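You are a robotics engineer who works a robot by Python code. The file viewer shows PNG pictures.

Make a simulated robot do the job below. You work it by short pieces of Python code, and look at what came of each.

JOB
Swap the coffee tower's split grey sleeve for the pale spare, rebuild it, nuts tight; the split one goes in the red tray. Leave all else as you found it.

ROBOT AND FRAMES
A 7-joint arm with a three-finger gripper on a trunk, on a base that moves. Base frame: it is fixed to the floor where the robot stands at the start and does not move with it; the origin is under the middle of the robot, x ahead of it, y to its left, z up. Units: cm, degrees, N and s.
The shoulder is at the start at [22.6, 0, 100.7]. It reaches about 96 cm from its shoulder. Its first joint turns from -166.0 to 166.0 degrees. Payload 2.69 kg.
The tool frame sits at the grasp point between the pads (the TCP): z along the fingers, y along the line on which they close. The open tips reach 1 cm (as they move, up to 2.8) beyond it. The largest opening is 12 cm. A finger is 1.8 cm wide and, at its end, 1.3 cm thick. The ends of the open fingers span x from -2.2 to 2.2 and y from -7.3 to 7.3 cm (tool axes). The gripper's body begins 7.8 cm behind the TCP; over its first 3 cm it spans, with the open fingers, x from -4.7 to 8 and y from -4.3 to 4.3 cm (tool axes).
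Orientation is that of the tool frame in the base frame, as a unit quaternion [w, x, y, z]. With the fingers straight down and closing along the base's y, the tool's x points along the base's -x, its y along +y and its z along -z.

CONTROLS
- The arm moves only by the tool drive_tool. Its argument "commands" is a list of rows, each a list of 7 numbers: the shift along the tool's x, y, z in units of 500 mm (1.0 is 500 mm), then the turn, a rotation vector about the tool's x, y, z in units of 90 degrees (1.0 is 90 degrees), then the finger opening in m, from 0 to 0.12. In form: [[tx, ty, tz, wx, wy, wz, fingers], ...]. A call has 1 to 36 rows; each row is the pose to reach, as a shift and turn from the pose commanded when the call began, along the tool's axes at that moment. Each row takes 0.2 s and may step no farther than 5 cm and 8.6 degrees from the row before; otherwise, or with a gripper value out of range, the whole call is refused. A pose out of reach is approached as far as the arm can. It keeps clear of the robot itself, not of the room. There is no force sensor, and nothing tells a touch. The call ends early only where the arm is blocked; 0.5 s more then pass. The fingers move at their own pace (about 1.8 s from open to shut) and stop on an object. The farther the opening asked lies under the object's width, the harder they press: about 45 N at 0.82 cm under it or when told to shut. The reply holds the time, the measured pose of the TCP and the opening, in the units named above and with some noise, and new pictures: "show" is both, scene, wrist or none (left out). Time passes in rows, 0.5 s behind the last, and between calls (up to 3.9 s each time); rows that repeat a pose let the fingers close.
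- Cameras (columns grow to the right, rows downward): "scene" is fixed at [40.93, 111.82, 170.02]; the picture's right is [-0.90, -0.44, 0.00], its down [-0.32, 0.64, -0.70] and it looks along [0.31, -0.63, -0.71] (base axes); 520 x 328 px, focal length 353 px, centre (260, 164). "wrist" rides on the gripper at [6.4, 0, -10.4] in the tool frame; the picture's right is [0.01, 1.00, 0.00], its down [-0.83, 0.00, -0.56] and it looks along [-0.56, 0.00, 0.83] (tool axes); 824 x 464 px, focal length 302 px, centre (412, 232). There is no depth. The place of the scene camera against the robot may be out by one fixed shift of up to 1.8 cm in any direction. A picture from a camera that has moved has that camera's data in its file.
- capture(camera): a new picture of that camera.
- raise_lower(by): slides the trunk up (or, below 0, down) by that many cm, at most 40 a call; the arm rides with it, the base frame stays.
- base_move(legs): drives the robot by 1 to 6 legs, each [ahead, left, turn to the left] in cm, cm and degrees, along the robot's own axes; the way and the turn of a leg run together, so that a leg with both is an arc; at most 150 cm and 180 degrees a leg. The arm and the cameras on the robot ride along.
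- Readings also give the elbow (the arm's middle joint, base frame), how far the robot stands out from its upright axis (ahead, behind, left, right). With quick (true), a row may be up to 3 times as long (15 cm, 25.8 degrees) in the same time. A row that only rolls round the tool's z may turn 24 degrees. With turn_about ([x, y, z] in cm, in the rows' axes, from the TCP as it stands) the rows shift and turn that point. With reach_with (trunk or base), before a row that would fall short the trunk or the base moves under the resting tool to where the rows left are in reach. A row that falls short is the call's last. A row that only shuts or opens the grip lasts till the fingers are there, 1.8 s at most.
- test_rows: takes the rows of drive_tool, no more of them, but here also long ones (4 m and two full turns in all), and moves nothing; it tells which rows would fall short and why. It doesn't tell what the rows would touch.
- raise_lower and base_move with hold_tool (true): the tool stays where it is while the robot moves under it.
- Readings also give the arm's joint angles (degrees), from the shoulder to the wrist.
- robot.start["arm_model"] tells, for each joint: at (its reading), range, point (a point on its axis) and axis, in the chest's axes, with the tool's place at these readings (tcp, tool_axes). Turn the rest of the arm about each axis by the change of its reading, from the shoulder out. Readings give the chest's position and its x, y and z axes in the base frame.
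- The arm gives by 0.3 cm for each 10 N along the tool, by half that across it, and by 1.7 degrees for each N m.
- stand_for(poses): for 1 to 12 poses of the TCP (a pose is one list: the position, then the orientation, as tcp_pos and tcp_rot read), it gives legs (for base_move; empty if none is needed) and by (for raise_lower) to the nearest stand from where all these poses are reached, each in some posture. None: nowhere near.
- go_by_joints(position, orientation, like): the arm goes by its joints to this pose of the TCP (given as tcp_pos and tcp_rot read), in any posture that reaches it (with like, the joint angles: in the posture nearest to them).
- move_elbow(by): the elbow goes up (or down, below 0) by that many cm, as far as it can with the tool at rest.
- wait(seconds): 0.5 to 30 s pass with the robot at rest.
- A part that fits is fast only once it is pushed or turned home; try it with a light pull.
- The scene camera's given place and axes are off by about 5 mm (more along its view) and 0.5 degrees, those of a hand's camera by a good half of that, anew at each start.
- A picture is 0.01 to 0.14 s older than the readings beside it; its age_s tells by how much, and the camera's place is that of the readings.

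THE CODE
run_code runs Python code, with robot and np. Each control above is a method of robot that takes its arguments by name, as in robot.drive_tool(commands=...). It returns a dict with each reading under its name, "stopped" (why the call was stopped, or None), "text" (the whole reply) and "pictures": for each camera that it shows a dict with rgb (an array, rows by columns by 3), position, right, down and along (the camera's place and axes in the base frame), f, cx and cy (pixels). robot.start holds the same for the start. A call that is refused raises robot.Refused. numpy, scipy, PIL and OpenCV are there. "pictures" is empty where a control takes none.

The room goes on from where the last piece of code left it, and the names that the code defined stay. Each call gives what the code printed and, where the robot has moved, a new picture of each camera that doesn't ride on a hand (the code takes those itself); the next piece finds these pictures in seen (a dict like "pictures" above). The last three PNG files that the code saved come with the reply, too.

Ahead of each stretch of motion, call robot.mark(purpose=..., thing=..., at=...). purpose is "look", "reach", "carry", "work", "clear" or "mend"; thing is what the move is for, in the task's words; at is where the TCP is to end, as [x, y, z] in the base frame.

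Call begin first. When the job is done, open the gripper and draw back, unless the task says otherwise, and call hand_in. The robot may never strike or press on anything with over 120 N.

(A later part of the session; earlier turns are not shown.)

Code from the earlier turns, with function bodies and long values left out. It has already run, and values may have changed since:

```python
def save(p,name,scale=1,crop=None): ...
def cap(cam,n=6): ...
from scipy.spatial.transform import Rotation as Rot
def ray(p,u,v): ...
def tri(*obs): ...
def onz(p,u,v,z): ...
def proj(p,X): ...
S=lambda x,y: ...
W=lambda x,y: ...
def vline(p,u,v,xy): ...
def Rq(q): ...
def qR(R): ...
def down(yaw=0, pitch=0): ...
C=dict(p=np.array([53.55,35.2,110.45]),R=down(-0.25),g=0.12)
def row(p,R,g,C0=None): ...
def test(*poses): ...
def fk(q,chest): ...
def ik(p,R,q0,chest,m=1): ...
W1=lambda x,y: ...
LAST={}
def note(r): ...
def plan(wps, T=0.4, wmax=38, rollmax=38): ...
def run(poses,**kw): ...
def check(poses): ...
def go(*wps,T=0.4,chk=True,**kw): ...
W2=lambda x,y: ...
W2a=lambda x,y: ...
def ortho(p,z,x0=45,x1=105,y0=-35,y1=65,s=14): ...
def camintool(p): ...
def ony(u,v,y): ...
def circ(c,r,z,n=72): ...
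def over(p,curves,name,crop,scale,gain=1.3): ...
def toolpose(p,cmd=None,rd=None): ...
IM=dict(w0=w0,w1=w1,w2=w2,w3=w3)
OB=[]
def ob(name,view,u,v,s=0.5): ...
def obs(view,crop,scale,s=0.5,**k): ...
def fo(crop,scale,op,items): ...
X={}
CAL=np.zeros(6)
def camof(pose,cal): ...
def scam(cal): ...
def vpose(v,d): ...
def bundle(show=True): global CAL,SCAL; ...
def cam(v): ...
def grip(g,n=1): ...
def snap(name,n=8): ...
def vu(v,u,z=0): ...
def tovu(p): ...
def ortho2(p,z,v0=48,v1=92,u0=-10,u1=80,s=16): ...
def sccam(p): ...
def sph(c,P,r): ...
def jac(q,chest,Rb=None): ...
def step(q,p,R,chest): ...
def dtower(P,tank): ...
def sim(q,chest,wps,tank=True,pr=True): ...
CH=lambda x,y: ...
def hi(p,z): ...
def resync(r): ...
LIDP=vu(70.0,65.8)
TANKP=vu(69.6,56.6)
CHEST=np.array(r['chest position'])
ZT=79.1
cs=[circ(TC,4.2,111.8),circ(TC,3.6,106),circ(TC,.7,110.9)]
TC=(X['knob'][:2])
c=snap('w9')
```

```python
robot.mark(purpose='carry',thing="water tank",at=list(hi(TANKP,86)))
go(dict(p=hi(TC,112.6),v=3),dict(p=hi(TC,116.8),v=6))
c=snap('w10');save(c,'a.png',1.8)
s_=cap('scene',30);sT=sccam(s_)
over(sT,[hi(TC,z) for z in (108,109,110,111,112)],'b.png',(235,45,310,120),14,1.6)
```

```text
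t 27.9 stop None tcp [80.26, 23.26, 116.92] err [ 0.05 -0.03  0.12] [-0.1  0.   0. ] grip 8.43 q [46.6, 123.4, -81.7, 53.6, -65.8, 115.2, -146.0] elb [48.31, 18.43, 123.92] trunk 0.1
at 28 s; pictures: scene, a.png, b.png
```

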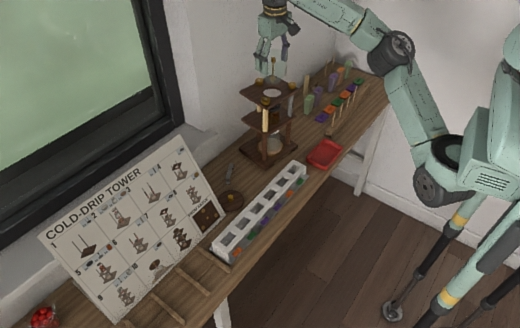

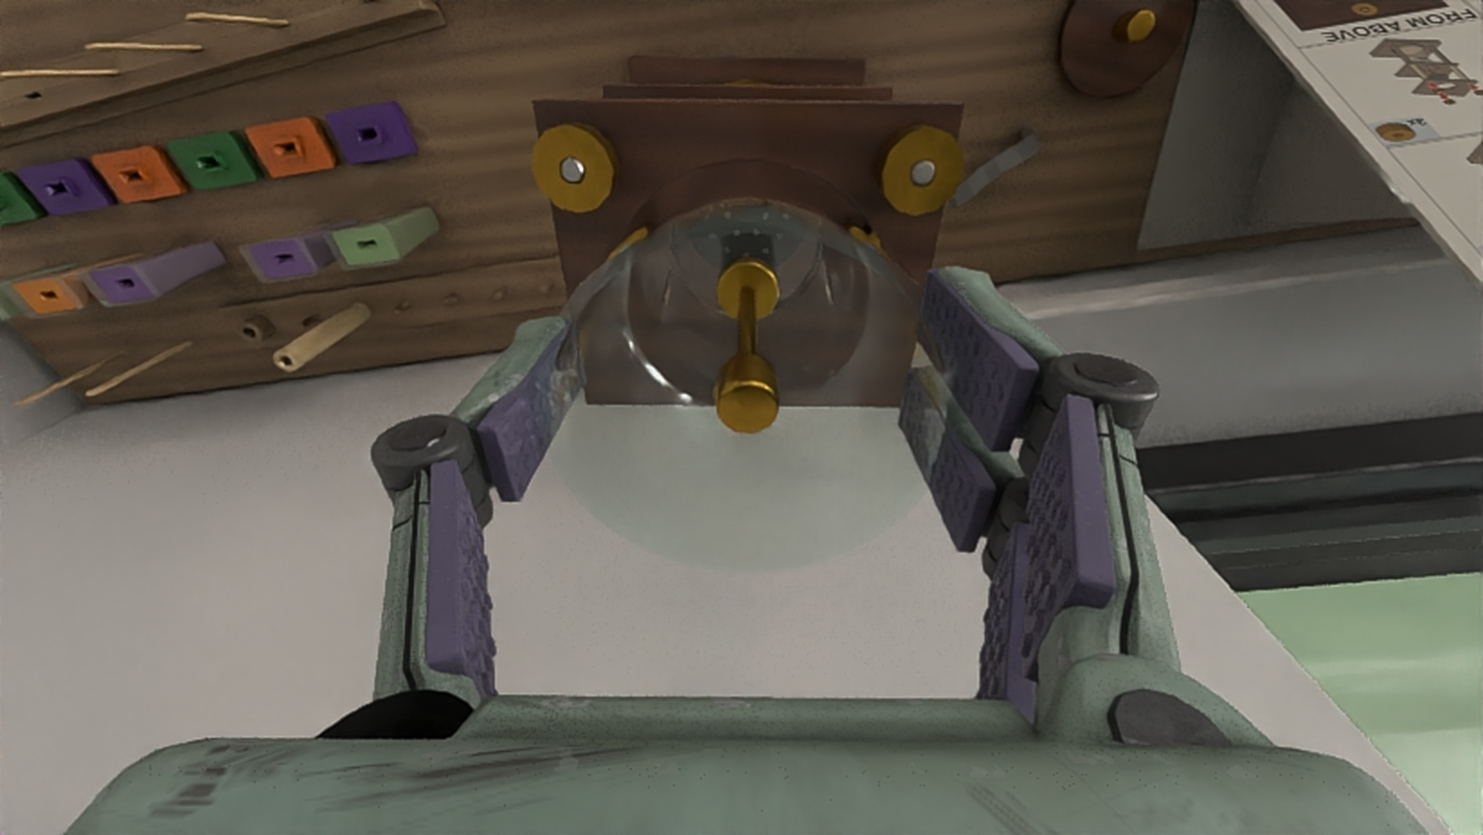

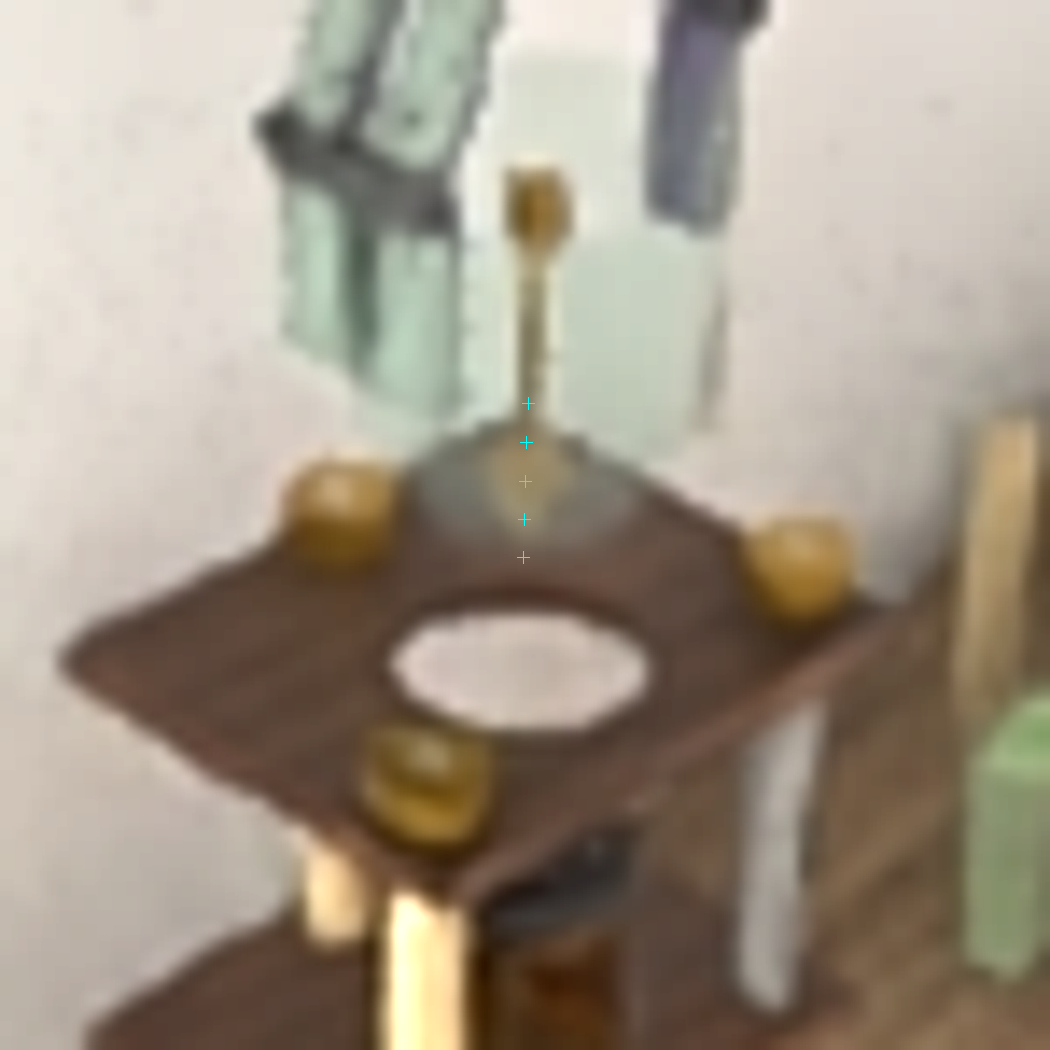

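```python
sT=sccam(cap('scene',120))
sim(LAST['joint angles'],CHEST,[(hi(vu(69,55),116.5),down(-19.5)),(hi(vu(69.3,57),100),down(-19.5)),(hi(TANKP,86),down(-19.5))])
go(dict(p=hi(vu(69.6,57),116.3),v=14),dict(p=hi(vu(69.6,57),100),v=14),dict(p=hi(TANKP,90.5),v=9))
c=snap('w11');over(c,[circ(TANKP,2.9,ZT),circ(TANKP,4.2,ZT)],'a.png',(0,0,824,464),1.8)
sU=sccam(cap('scene',120))
d=(sT['rgb'].astype(float)-sU['rgb'].astype(float));print(d[40:60,200:230].mean((0,1)))
dd=dict(sT);dd['rgb']=np.clip(128+d*5,0,255).astype(np.uint8)
over(dd,[hi(TC,z) for z in (108,109,110,111,112)],'b.png',(250,55,295,100),24,1)
dd=dict(sT);dd['rgb']=np.clip(128-d*5,0,255).astype(np.uint8)
over(dd,[hi(TANKP,z) for z in (82,83,84,85,86)],'c.png',(225,145,270,190),24,1)
```

```text
[ 78.4  40.4 116.5] q [  38.  124.  -78.   66.  -61.  113. -122.] elb [ 51.  23. 125.] dist 23.2 wall 19.7 err 0.0
    [ 79.1  42.3 100. ] q [  42.  113.  -84.   87.  -67.   97. -113.] elb [ 53.  18. 118.] dist 14.3 wall 19.4 err 0.0
    [79.3 41.9 86. ] q [  43.  103.  -94.   94.  -77.   85. -110.] elb [ 54.  16. 112.] dist 6.6 wall 19.1 err 0.0
t 32.3 stop None tcp [79.45, 41.67, 90.53] err [ 0.11 -0.19  0.03] [-0.1  0.1 -0.1] grip 8.43 q [42.6, 106.0, -89.9, 92.4, -74.0, 89.5, -111.2] elb [53.56, 16.79, 113.4] trunk 0.1
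[-4.975      -4.61166667 -4.68      ]
at 32 s; pictures: scene, a.png, b.png, c.png
```

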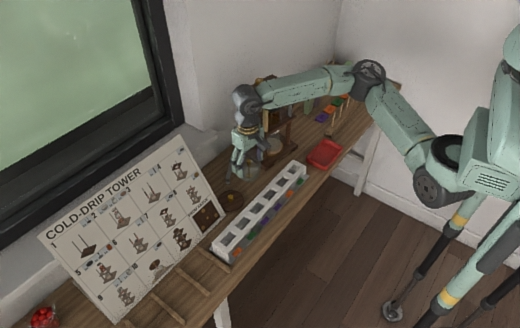

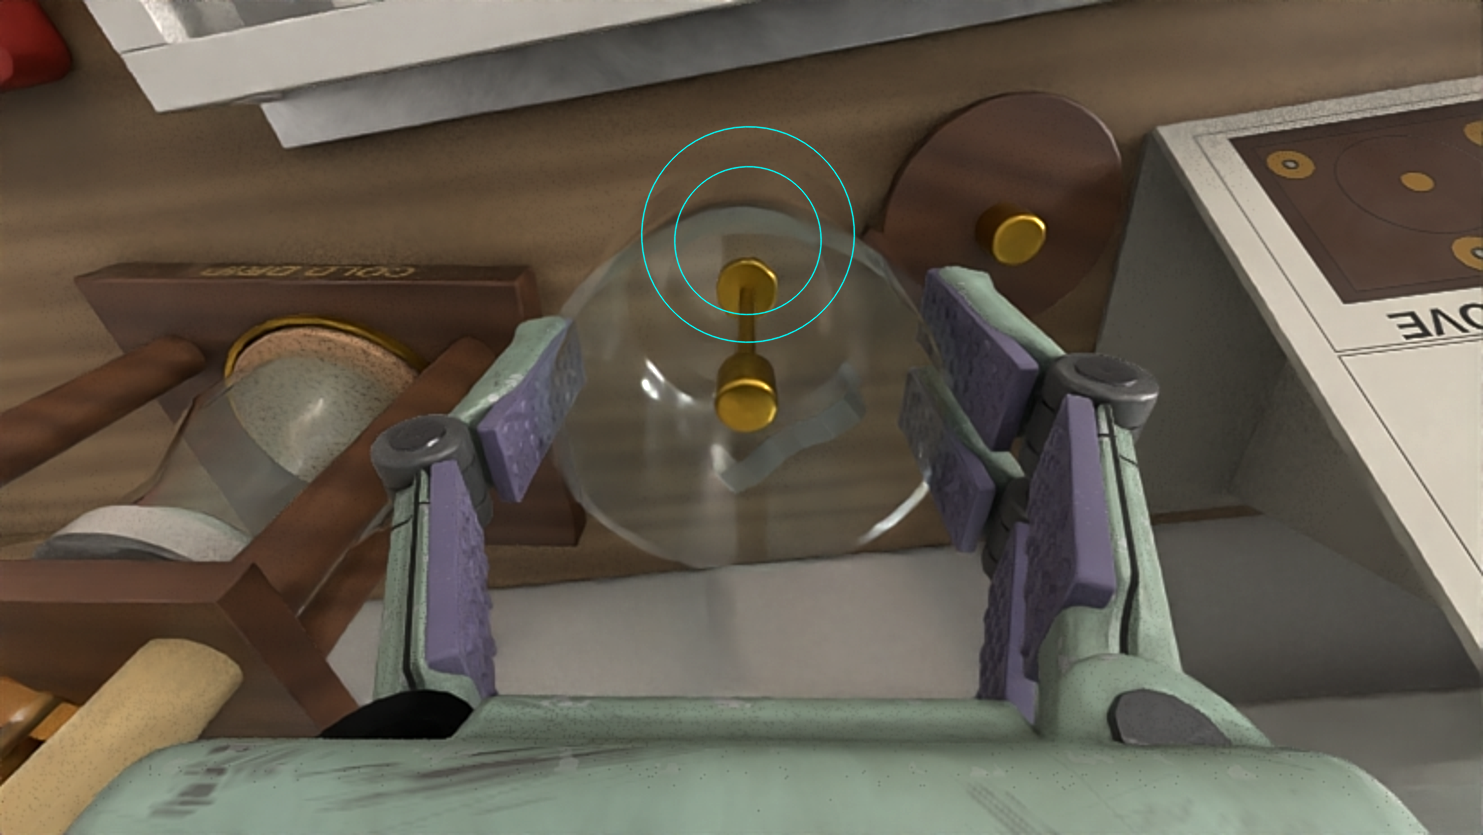

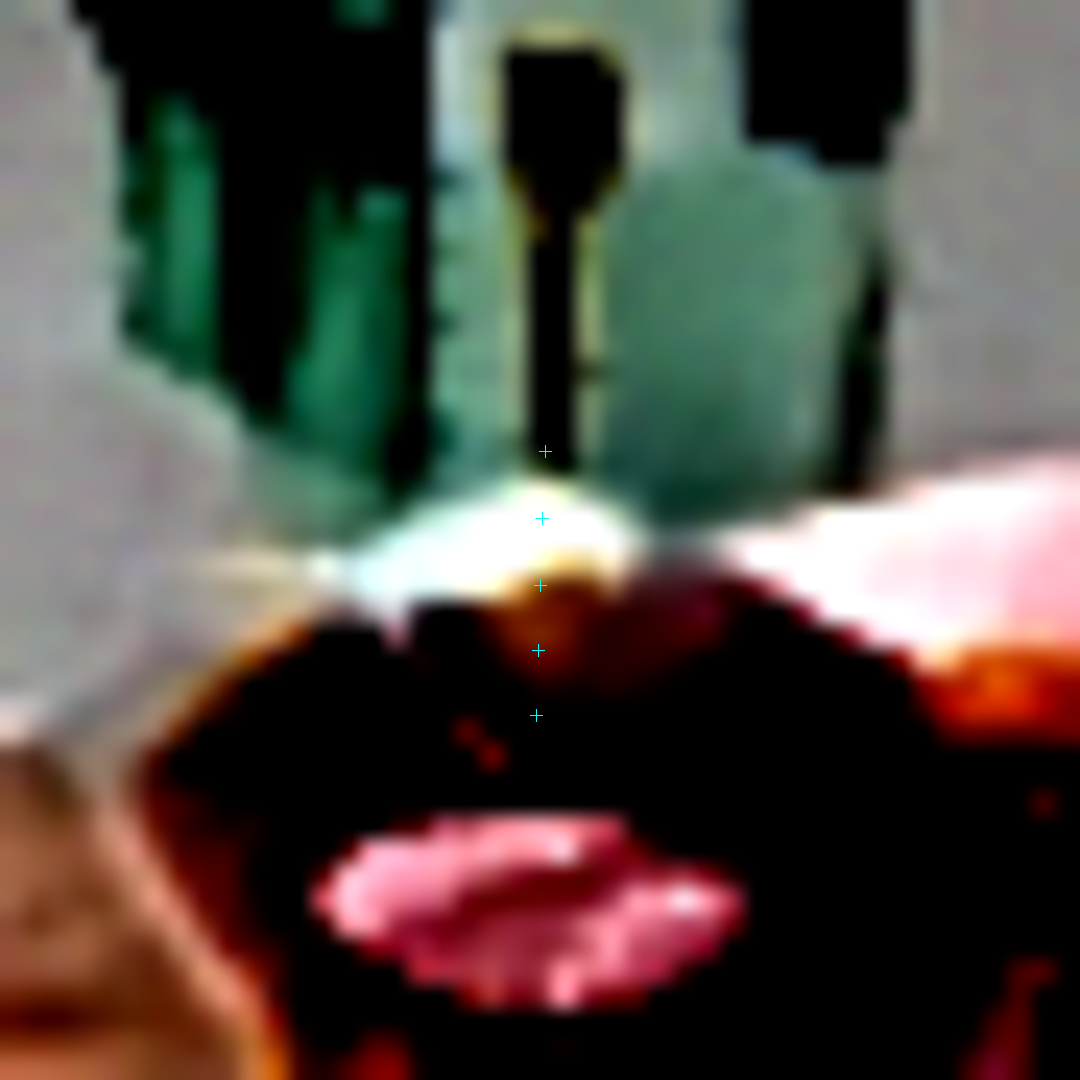

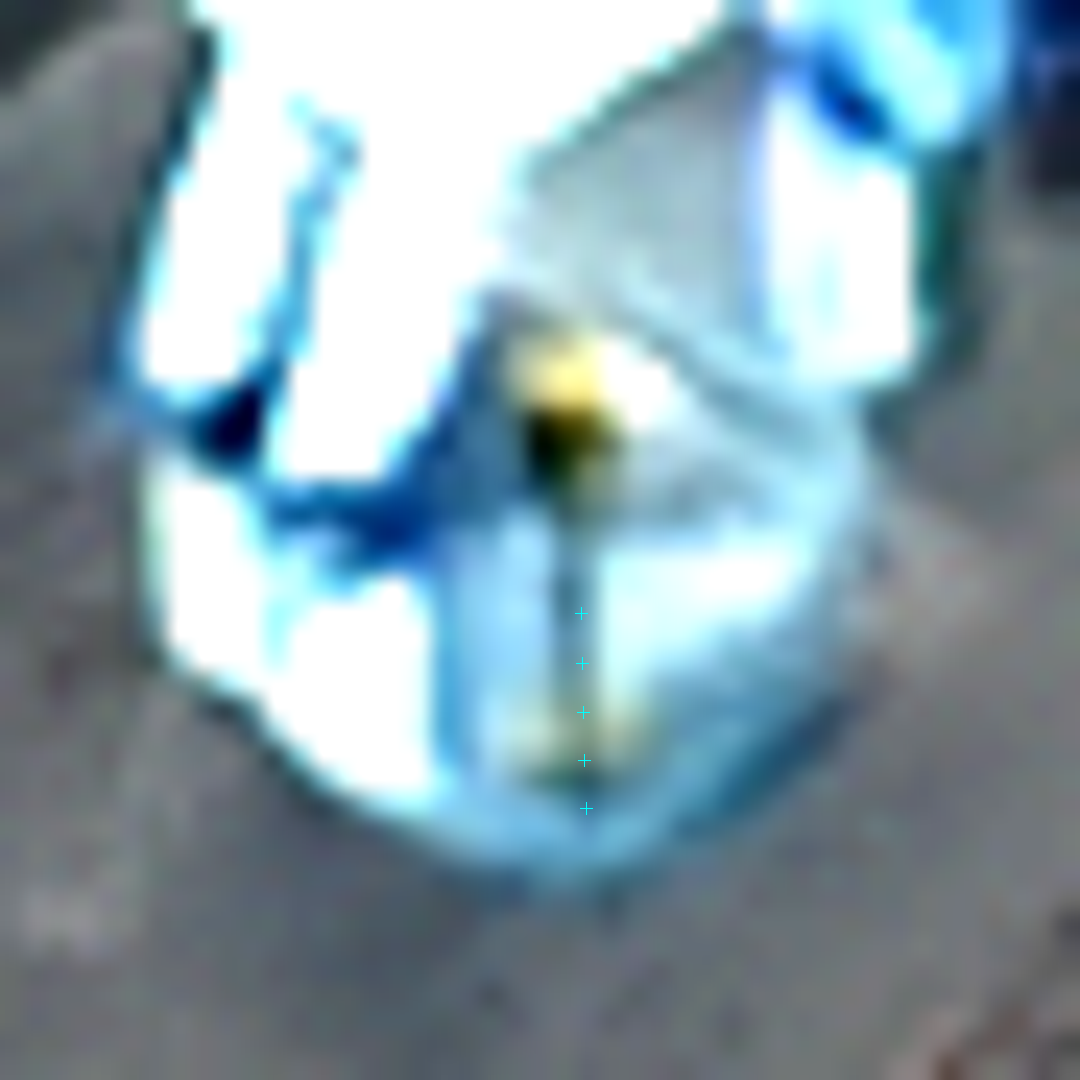

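```python
def gold(p,box):
    x0,y0,x1,y1=box;a=p['rgb'][y0:y1,x0:x1].astype(float)
    m=(a[...,0]-a[...,2]>45)&(a[...,1]-a[...,2]>30)
    ys,xs=np.nonzero(m);return xs.min()+x0,xs.max()+x0,ys.min()+y0,ys.max()+y0,round(xs.mean()+x0,2),round(ys.mean()+y0,2)
go(dict(p=hi(TANKP,87.5),v=5),dict(p=hi(TANKP,86.4),v=1.5))
c=snap('w12');print(camintool(IM['w12'])[0])
for v in('w9','w10','w11','w12'): print(v,gold(IM[v],(390,135,440,243)))
save(np.hstack([IM[v]['rgb'][90:330,300:530] for v in('w11','w12')]),'a.png',3.4)
```

```text
t 34.3 stop None tcp [79.45, 41.93, 86.36] err [ 0.11  0.07 -0.04] [-0.1  0.1 -0.1] grip 8.43 q [42.4, 103.1, -92.9, 93.8, -77.1, 86.5, -110.3] elb [53.75, 16.42, 111.46] trunk 0.1
[  6.348  -0.142 -10.41 ]
w9 (np.int64(398), np.int64(431), np.int64(146), np.int64(240), np.float64(414.87), np.float64(195.11))
w10 (np.int64(398), np.int64(432), np.int64(145), np.int64(240), np.float64(415.25), np.float64(193.2))
w11 (np.int64(398), np.int64(431), np.int64(144), np.int64(239), np.float64(414.56), np.float64(191.93))
w12 (np.int64(397), np.int64(432), np.int64(149), np.int64(242), np.float64(414.27), np.float64(196.26))
at 34 s; pictures: scene, a.png
```

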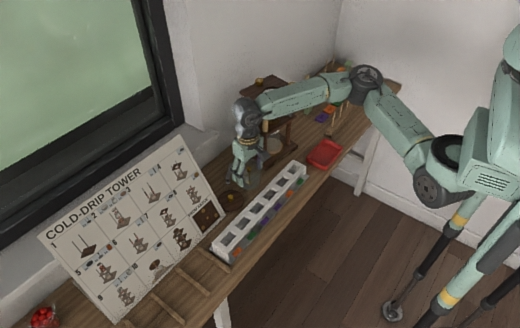

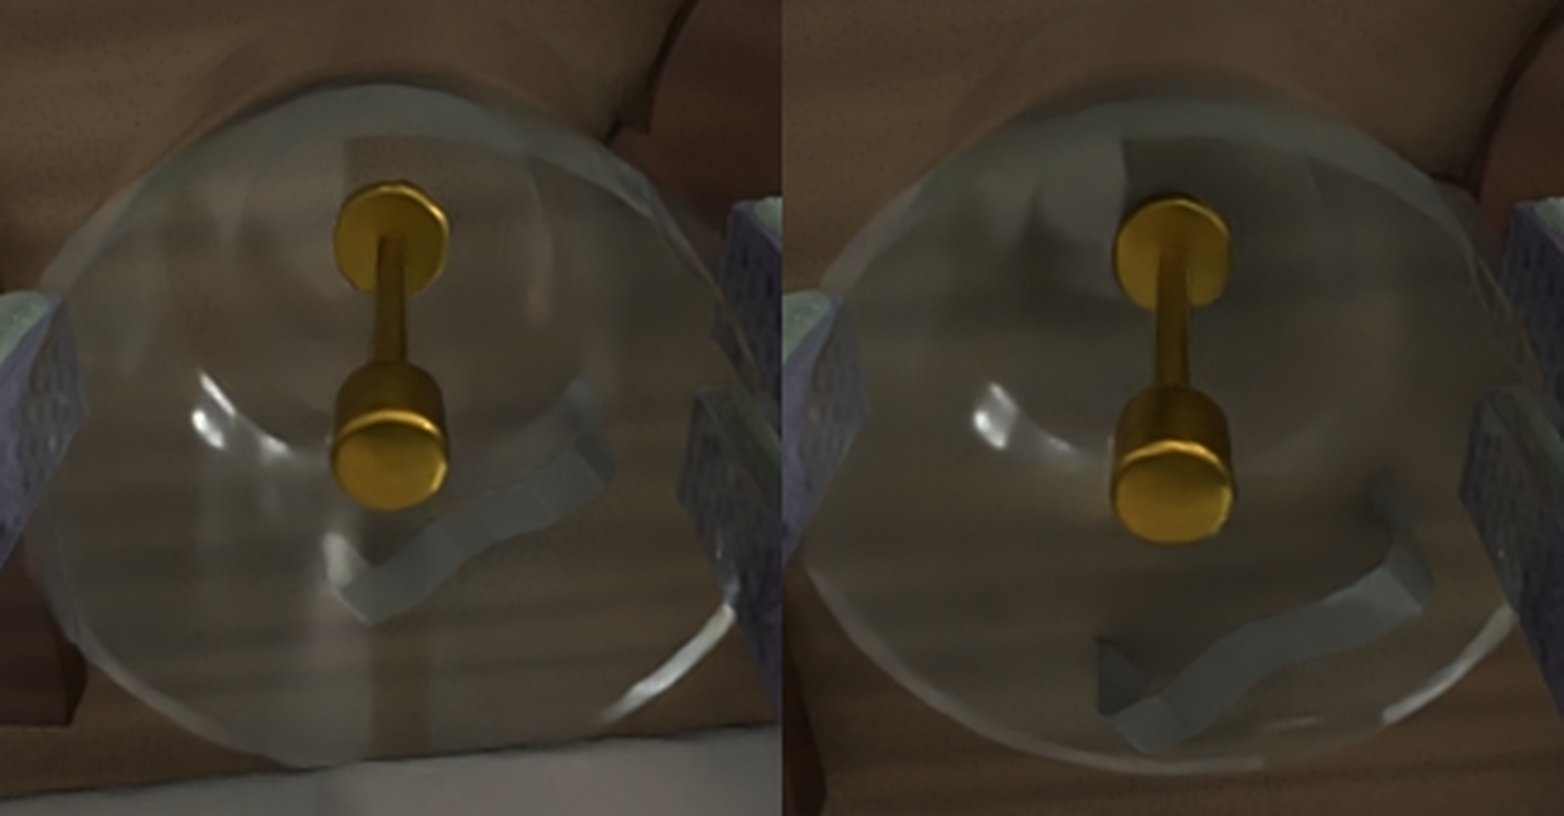

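```python
def tcam(v):
    c=camof((np.zeros(3),Rot.identity()),CAL);c['rgb']=IM[v]['rgb'];return c
IM['w12']=cap('wrist',40)
for v,n in(('w11','a.png'),('w12','b.png')):
    over(tcam(v),[circ((0,0),4.25,-1.2)[::1],circ((0,0),2.8,7.0)],n,(290,70,540,330),4.5,2.4)
s_=sccam(cap('scene',120));over(s_,[circ(TANKP,2.8,ZT)],'c.png',(220,150,275,205),20,2)
```

```text
at 34 s; pictures: a.png, b.png, c.png
```

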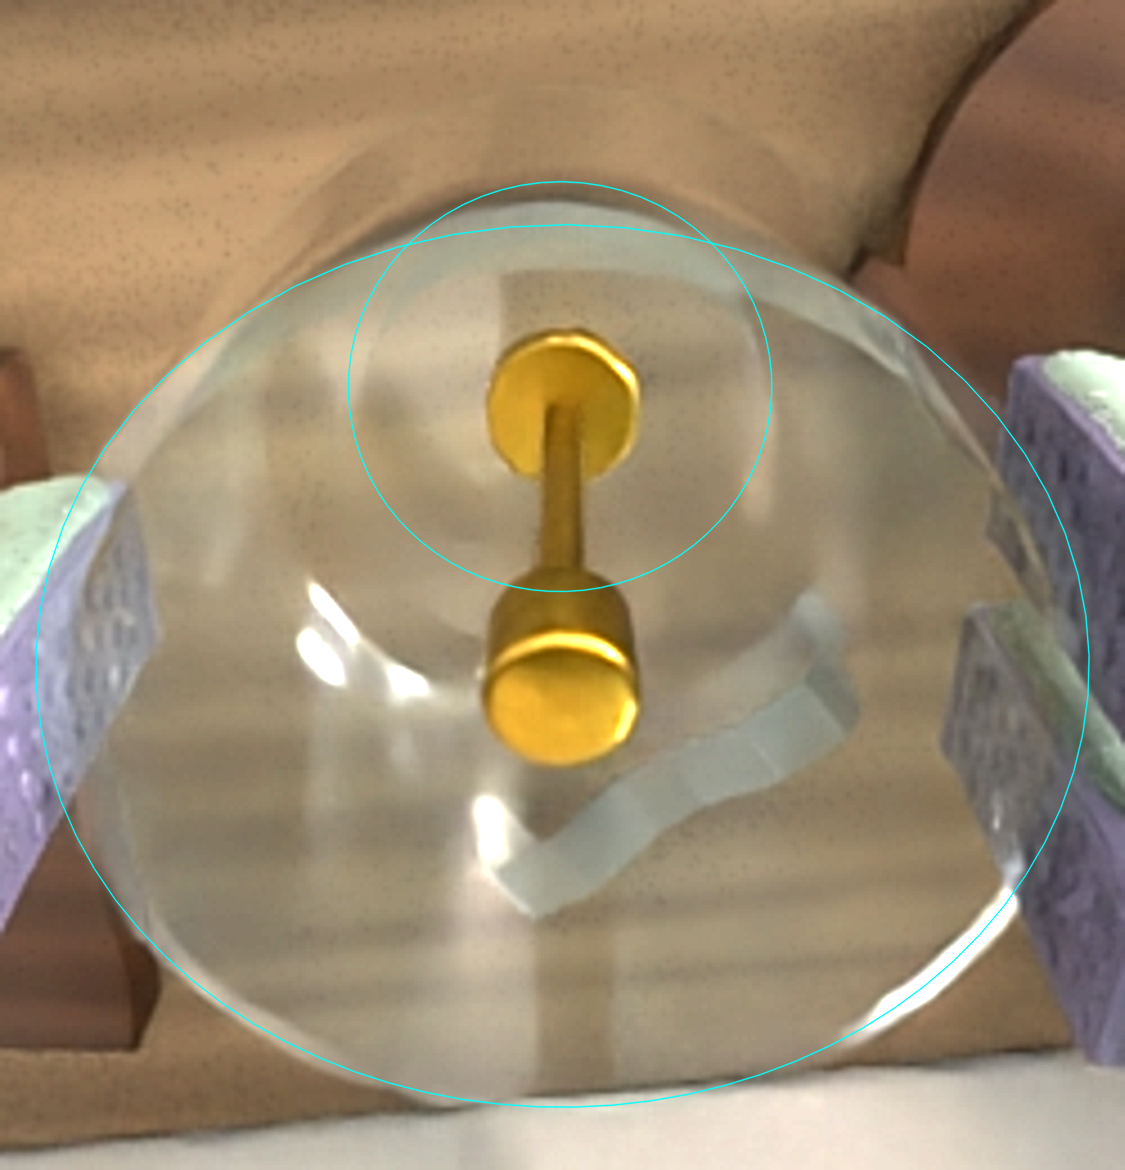

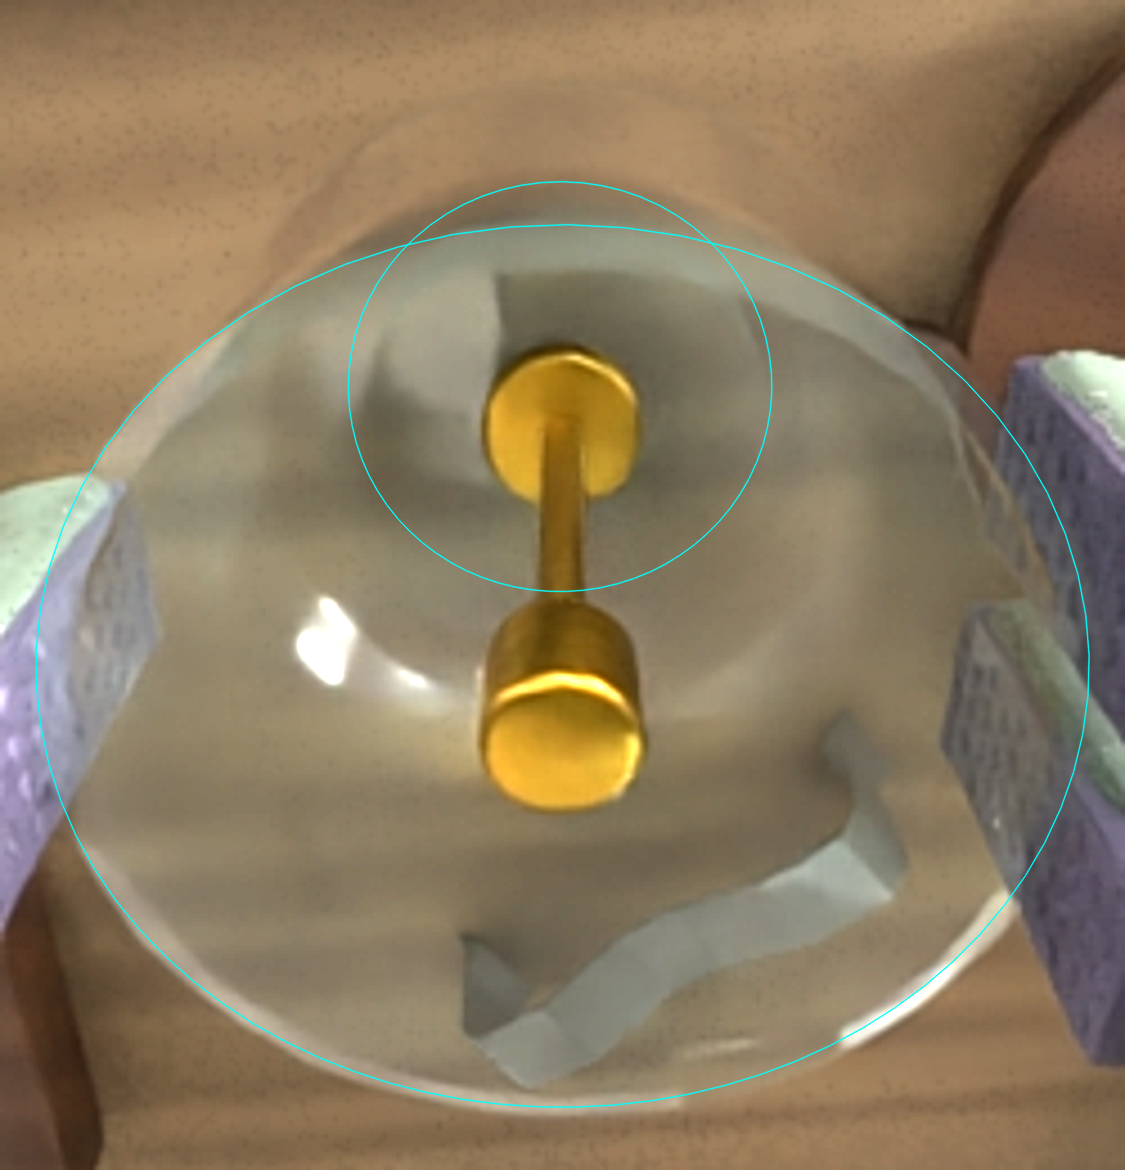

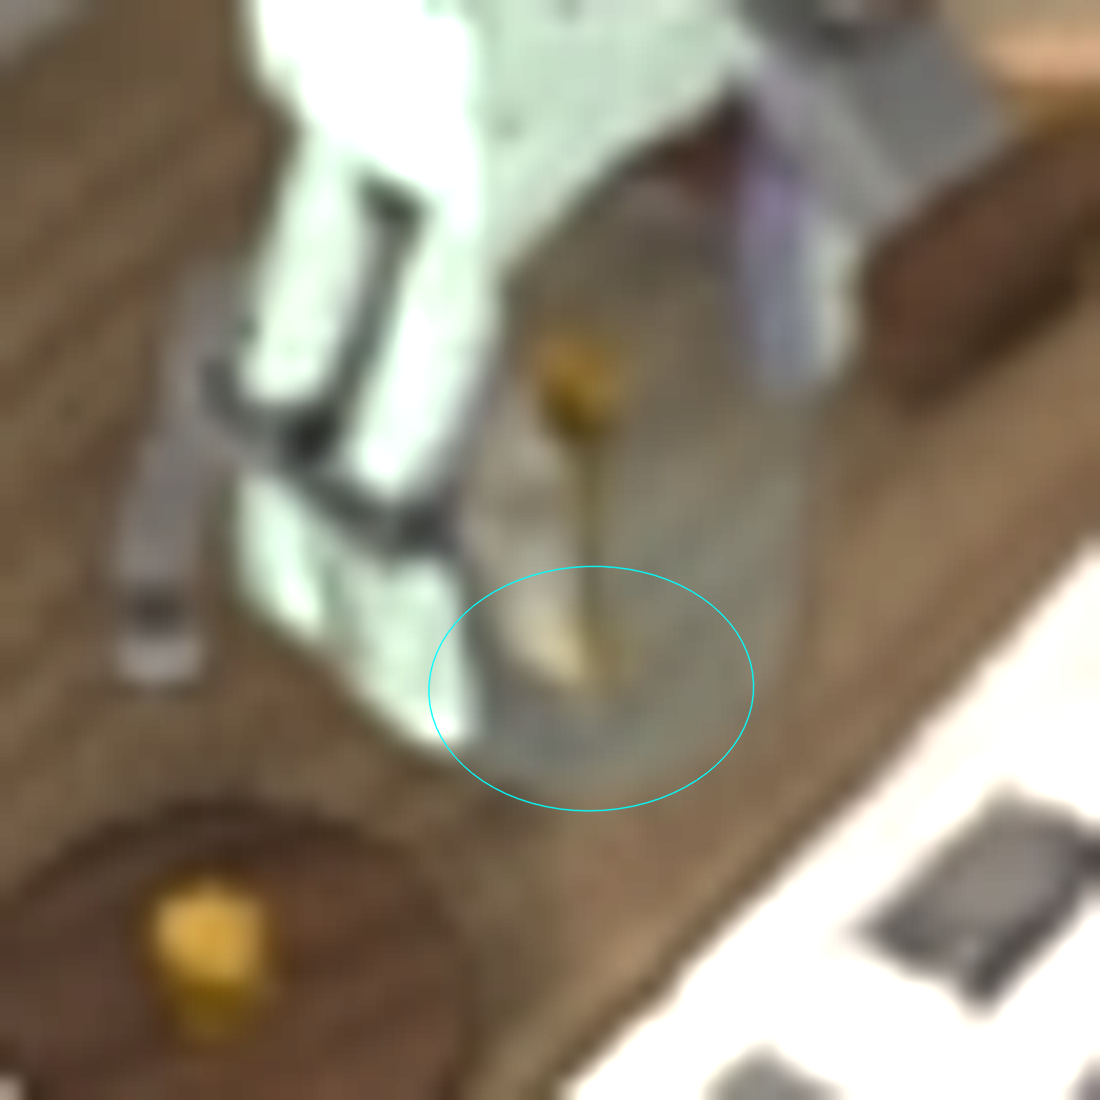

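```python
go(dict(p=hi(TANKP,85.75),v=1.5))
c=snap('w13',20);print(camintool(IM['w13'])[0])
over(tcam('w13'),[circ((0,0),4.25,-1.2),circ((0,0),2.8,7.0)],'a.png',(290,70,540,330),4.5,2.4)
s_=sccam(cap('scene',60));over(s_,[circ(TANKP,2.8,ZT)],'c.png',(220,150,275,205),20,2)
```

```text
t 35.4 stop None tcp [79.34, 41.86, 86.12] err [-0.   -0.    0.37] [-0.1  0.1 -0.1] grip 8.43 q [42.4, 102.8, -93.1, 94.0, -77.3, 86.2, -110.2] elb [53.73, 16.28, 111.61] trunk 0.1
[  6.423  -0.02  -10.78 ]
at 35 s; pictures: scene, a.png, c.png
```

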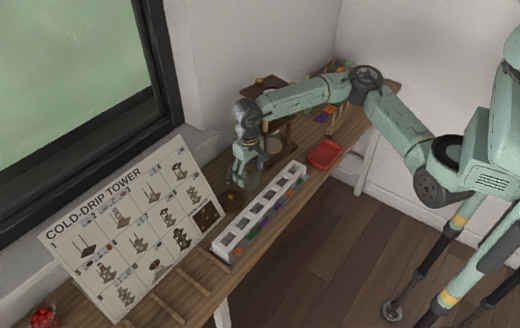

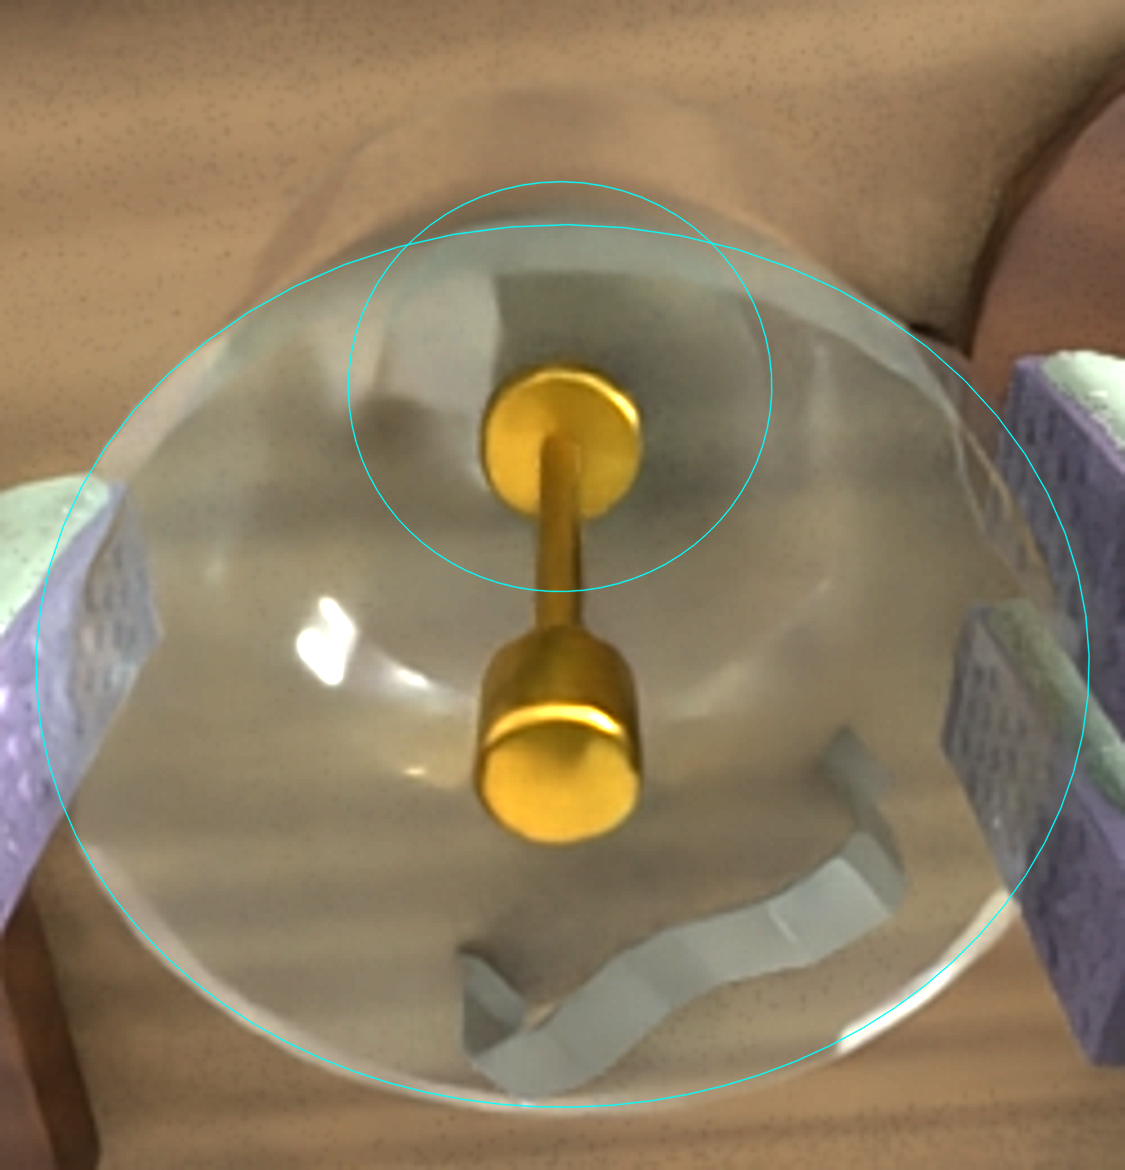

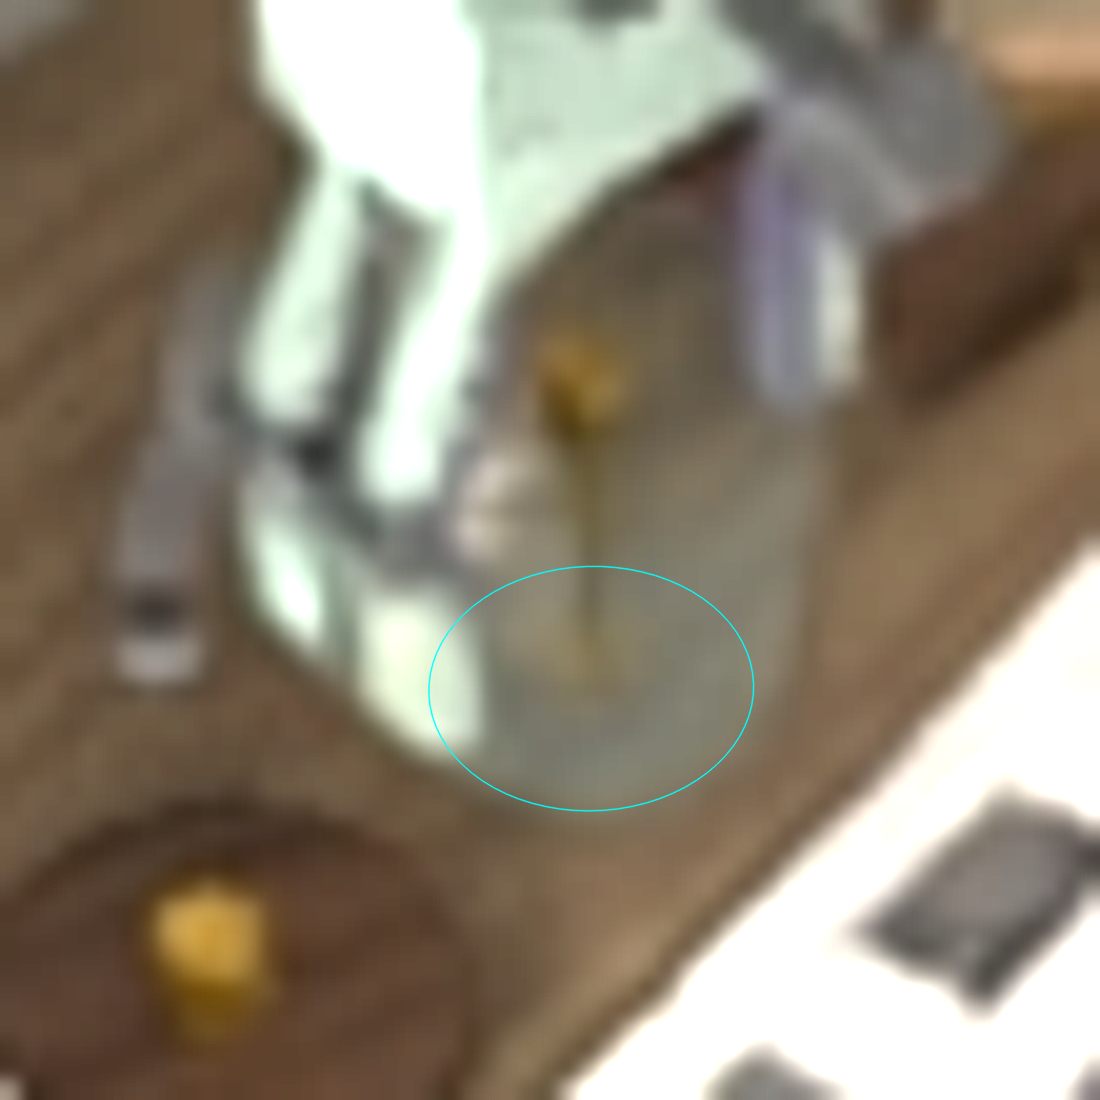

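```python
TANKZ=86.1
robot.mark(purpose='clear',thing="water tank",at=list(hi(TANKP,96)))
run([(hi(TANKP,86.0),C['R'],0.097)]*3)
go(dict(p=hi(TANKP,92),v=9))
c=snap('w14');save(c,'a.png',1.8)
robot.mark(purpose='reach',thing="rear nut",at=[85.8,21.3,108.7])
go(dict(p=[79.2,42.3,112.5],R=down(-45),g=0.045,v=18))
r=robot.base_move(legs=[[6.6,-20.95,0]]);print(r['text']);resync(r);CHEST=np.array(r['chest position'])
c=snap('w15');over(c,[X['rodB'],X['rodL'],X['rodR']],'b.png',(0,0,824,464),1.8)
```

```text
t 36.1 stop None tcp [79.43, 41.82, 85.9] err [ 0.09 -0.04 -0.1 ] [-0.1  0.1 -0.1] grip 9.67 q [42.5, 102.7, -93.2, 94.0, -77.4, 86.1, -110.2] elb [54.11, 16.57, 111.23] trunk 0.1
t 37.7 stop None tcp [79.32, 41.82, 91.97] err [-0.02 -0.04 -0.03] [-0.1  0.1 -0.1] grip 9.67 q [42.4, 106.8, -88.7, 91.5, -73.1, 90.9, -111.5] elb [53.32, 16.84, 114.1] trunk 0.1
t 39.8 stop None tcp [79.25, 42.14, 112.49] err [ 0.05 -0.16 -0.01] [-0.1 -0.1 -0. ] grip 4.48 q [36.4, 120.8, -78.5, 71.0, -63.3, 109.2, -92.9] elb [52.11, 21.95, 122.81] trunk 0.1
time: 42.1
tcp_pos: [85.57, 21.4, 112.41]
tcp_rot: [0.001, 0.384, 0.924, -0.001]
grip_width: 4.48
joint angles: [36.4, 120.7, -78.5, 71.0, -63.3, 109.2, -92.9]
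elbow: [58.6, 1.02, 122.6]
trunk travel left (down, up): [-61.4, 0.0]
robot x, y, heading: [9.59, 16.8, -0.2]
stands out: [81.2, 30.6, 30.6, 30.6]
chest position: [22.11, 17.14, 103.65]
chest axes: [[1.0, -0.0071, 0.0002], [0.0071, 1.0, -0.0002], [-0.0002, 0.0002, 1.0]]
t 42.1 stop None tcp [85.57, 21.4, 112.41] err [-0.05 -0.06  0.03] [-0.   0.1 -0.1] grip 4.48 q [36.4, 120.7, -78.5, 71.0, -63.3, 109.2, -92.9] elb [58.6, 1.02, 122.6] trunk 0.0
at 42 s; pictures: scene, a.png, b.png
```

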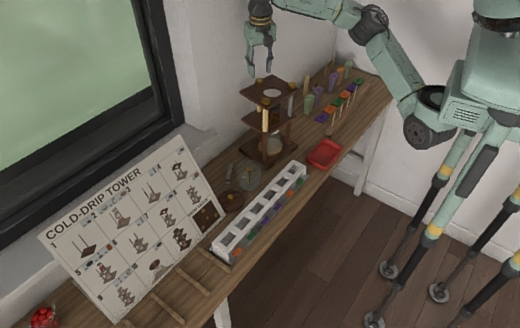

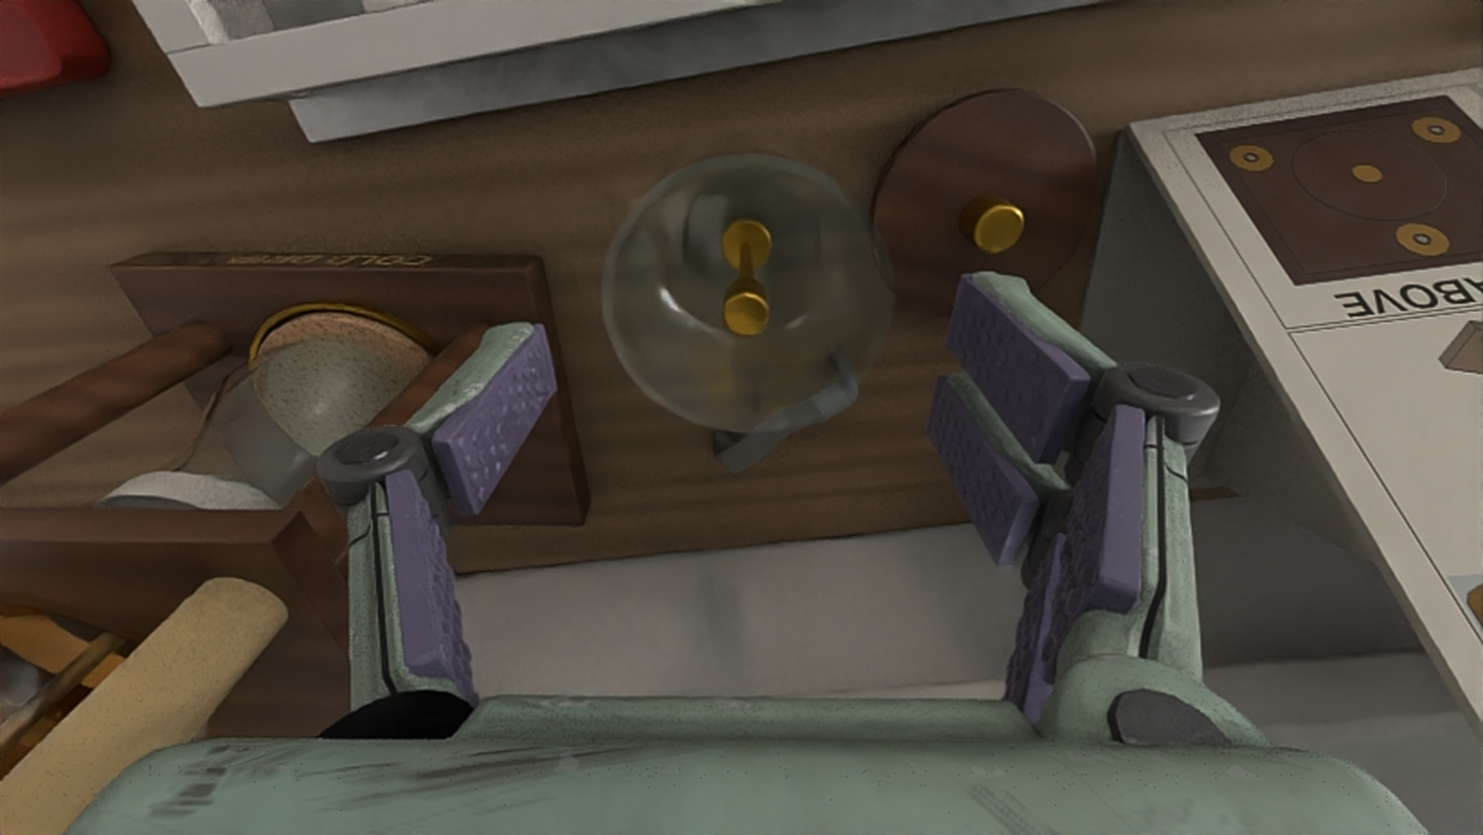

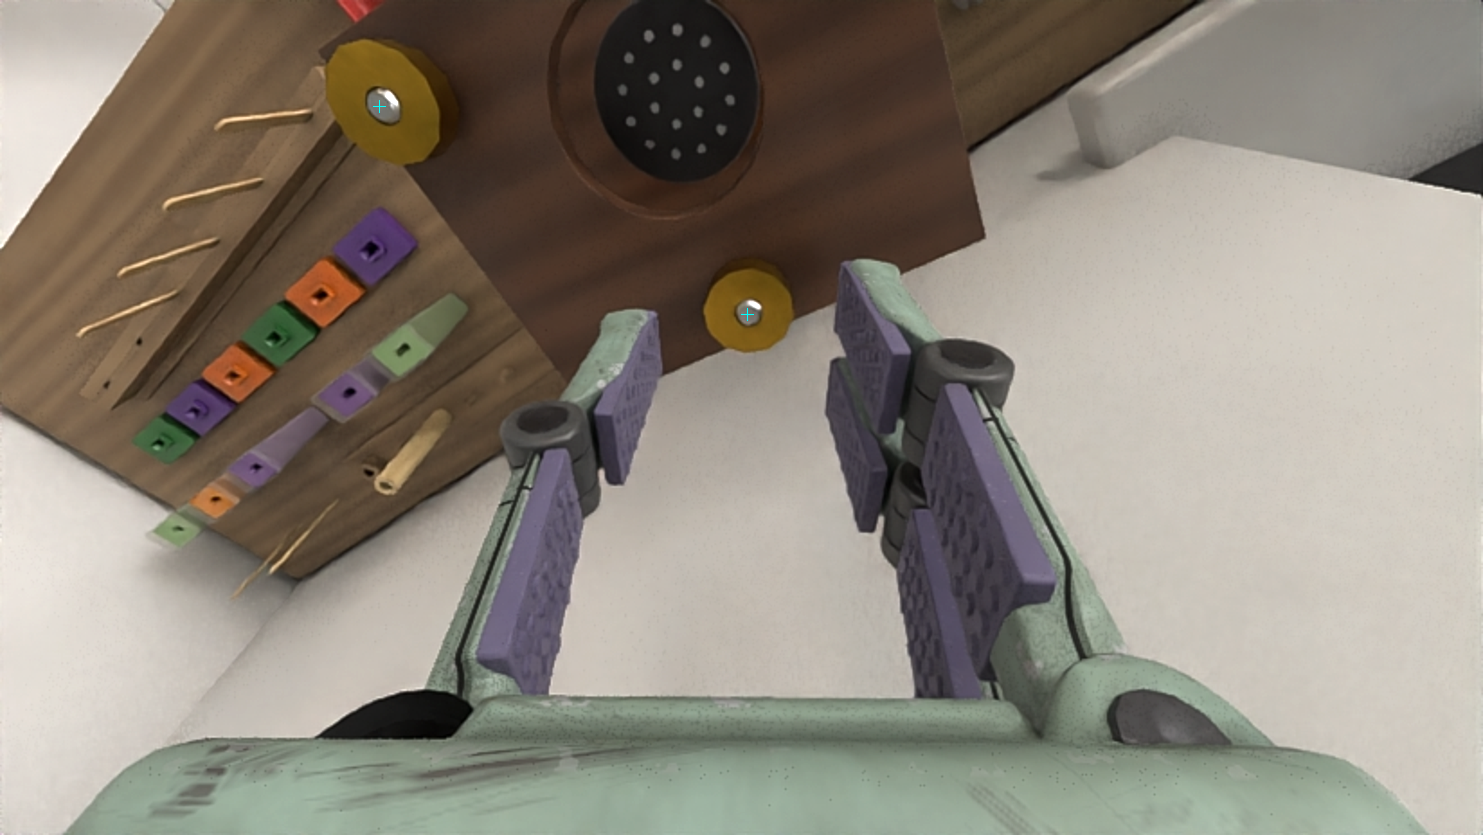

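```python
P,e=tri((cam('w15'),1178/1.8,136/1.8),(cam('w4'),1022/1.8,363/1.8),(cam('w2'),990/1.8,518/1.8));print('wall',P,tovu(P),e)
def plan_roll(p1,yaw0,yaw1,g,rate=100,T=0.3):
    # a turn about the upright axis with a straight shift, eased at both ends
    p0=C['p'].copy();p1=np.array(p1,float)
    n=int(np.ceil((abs(yaw1-yaw0)/rate+T)/0.2));t=np.arange(1,n+1)*0.2;D=n*0.2;vm=1/(D-T)
    s=np.where(t<T,.5*vm*t*t/T,np.where(t>D-T,1-.5*vm*(D-t)**2/T,vm*(t-T/2)))
    return [(p0+(p1-p0)*k,down(yaw0+(yaw1-yaw0)*k),g) for k in s]
def yawof(R):
    x=R.apply([-1,0,0]);return np.degrees(np.arctan2(x[1],x[0]))
print(yawof(C['R']))
ps=plan_roll(hi(X['rodB'],110.6),yawof(C['R']),-138,0.042)
try: print(check(ps));run(ps)
except robot.Refused as e: print('refused',e)
c=snap('w16');over(c,[X['rodB'],X['rodL'],X['rodR']],'a.png',(0,0,824,464),1.8)
```

```text
wall [98.31 38.49 93.04] [88.86 57.01] [0.08, 0.2, 0.24]
-45.07833455467372
every row is in reach
refused row 2 steps farther than a row can; nothing moved
at 42 s; pictures: scene, a.png
```

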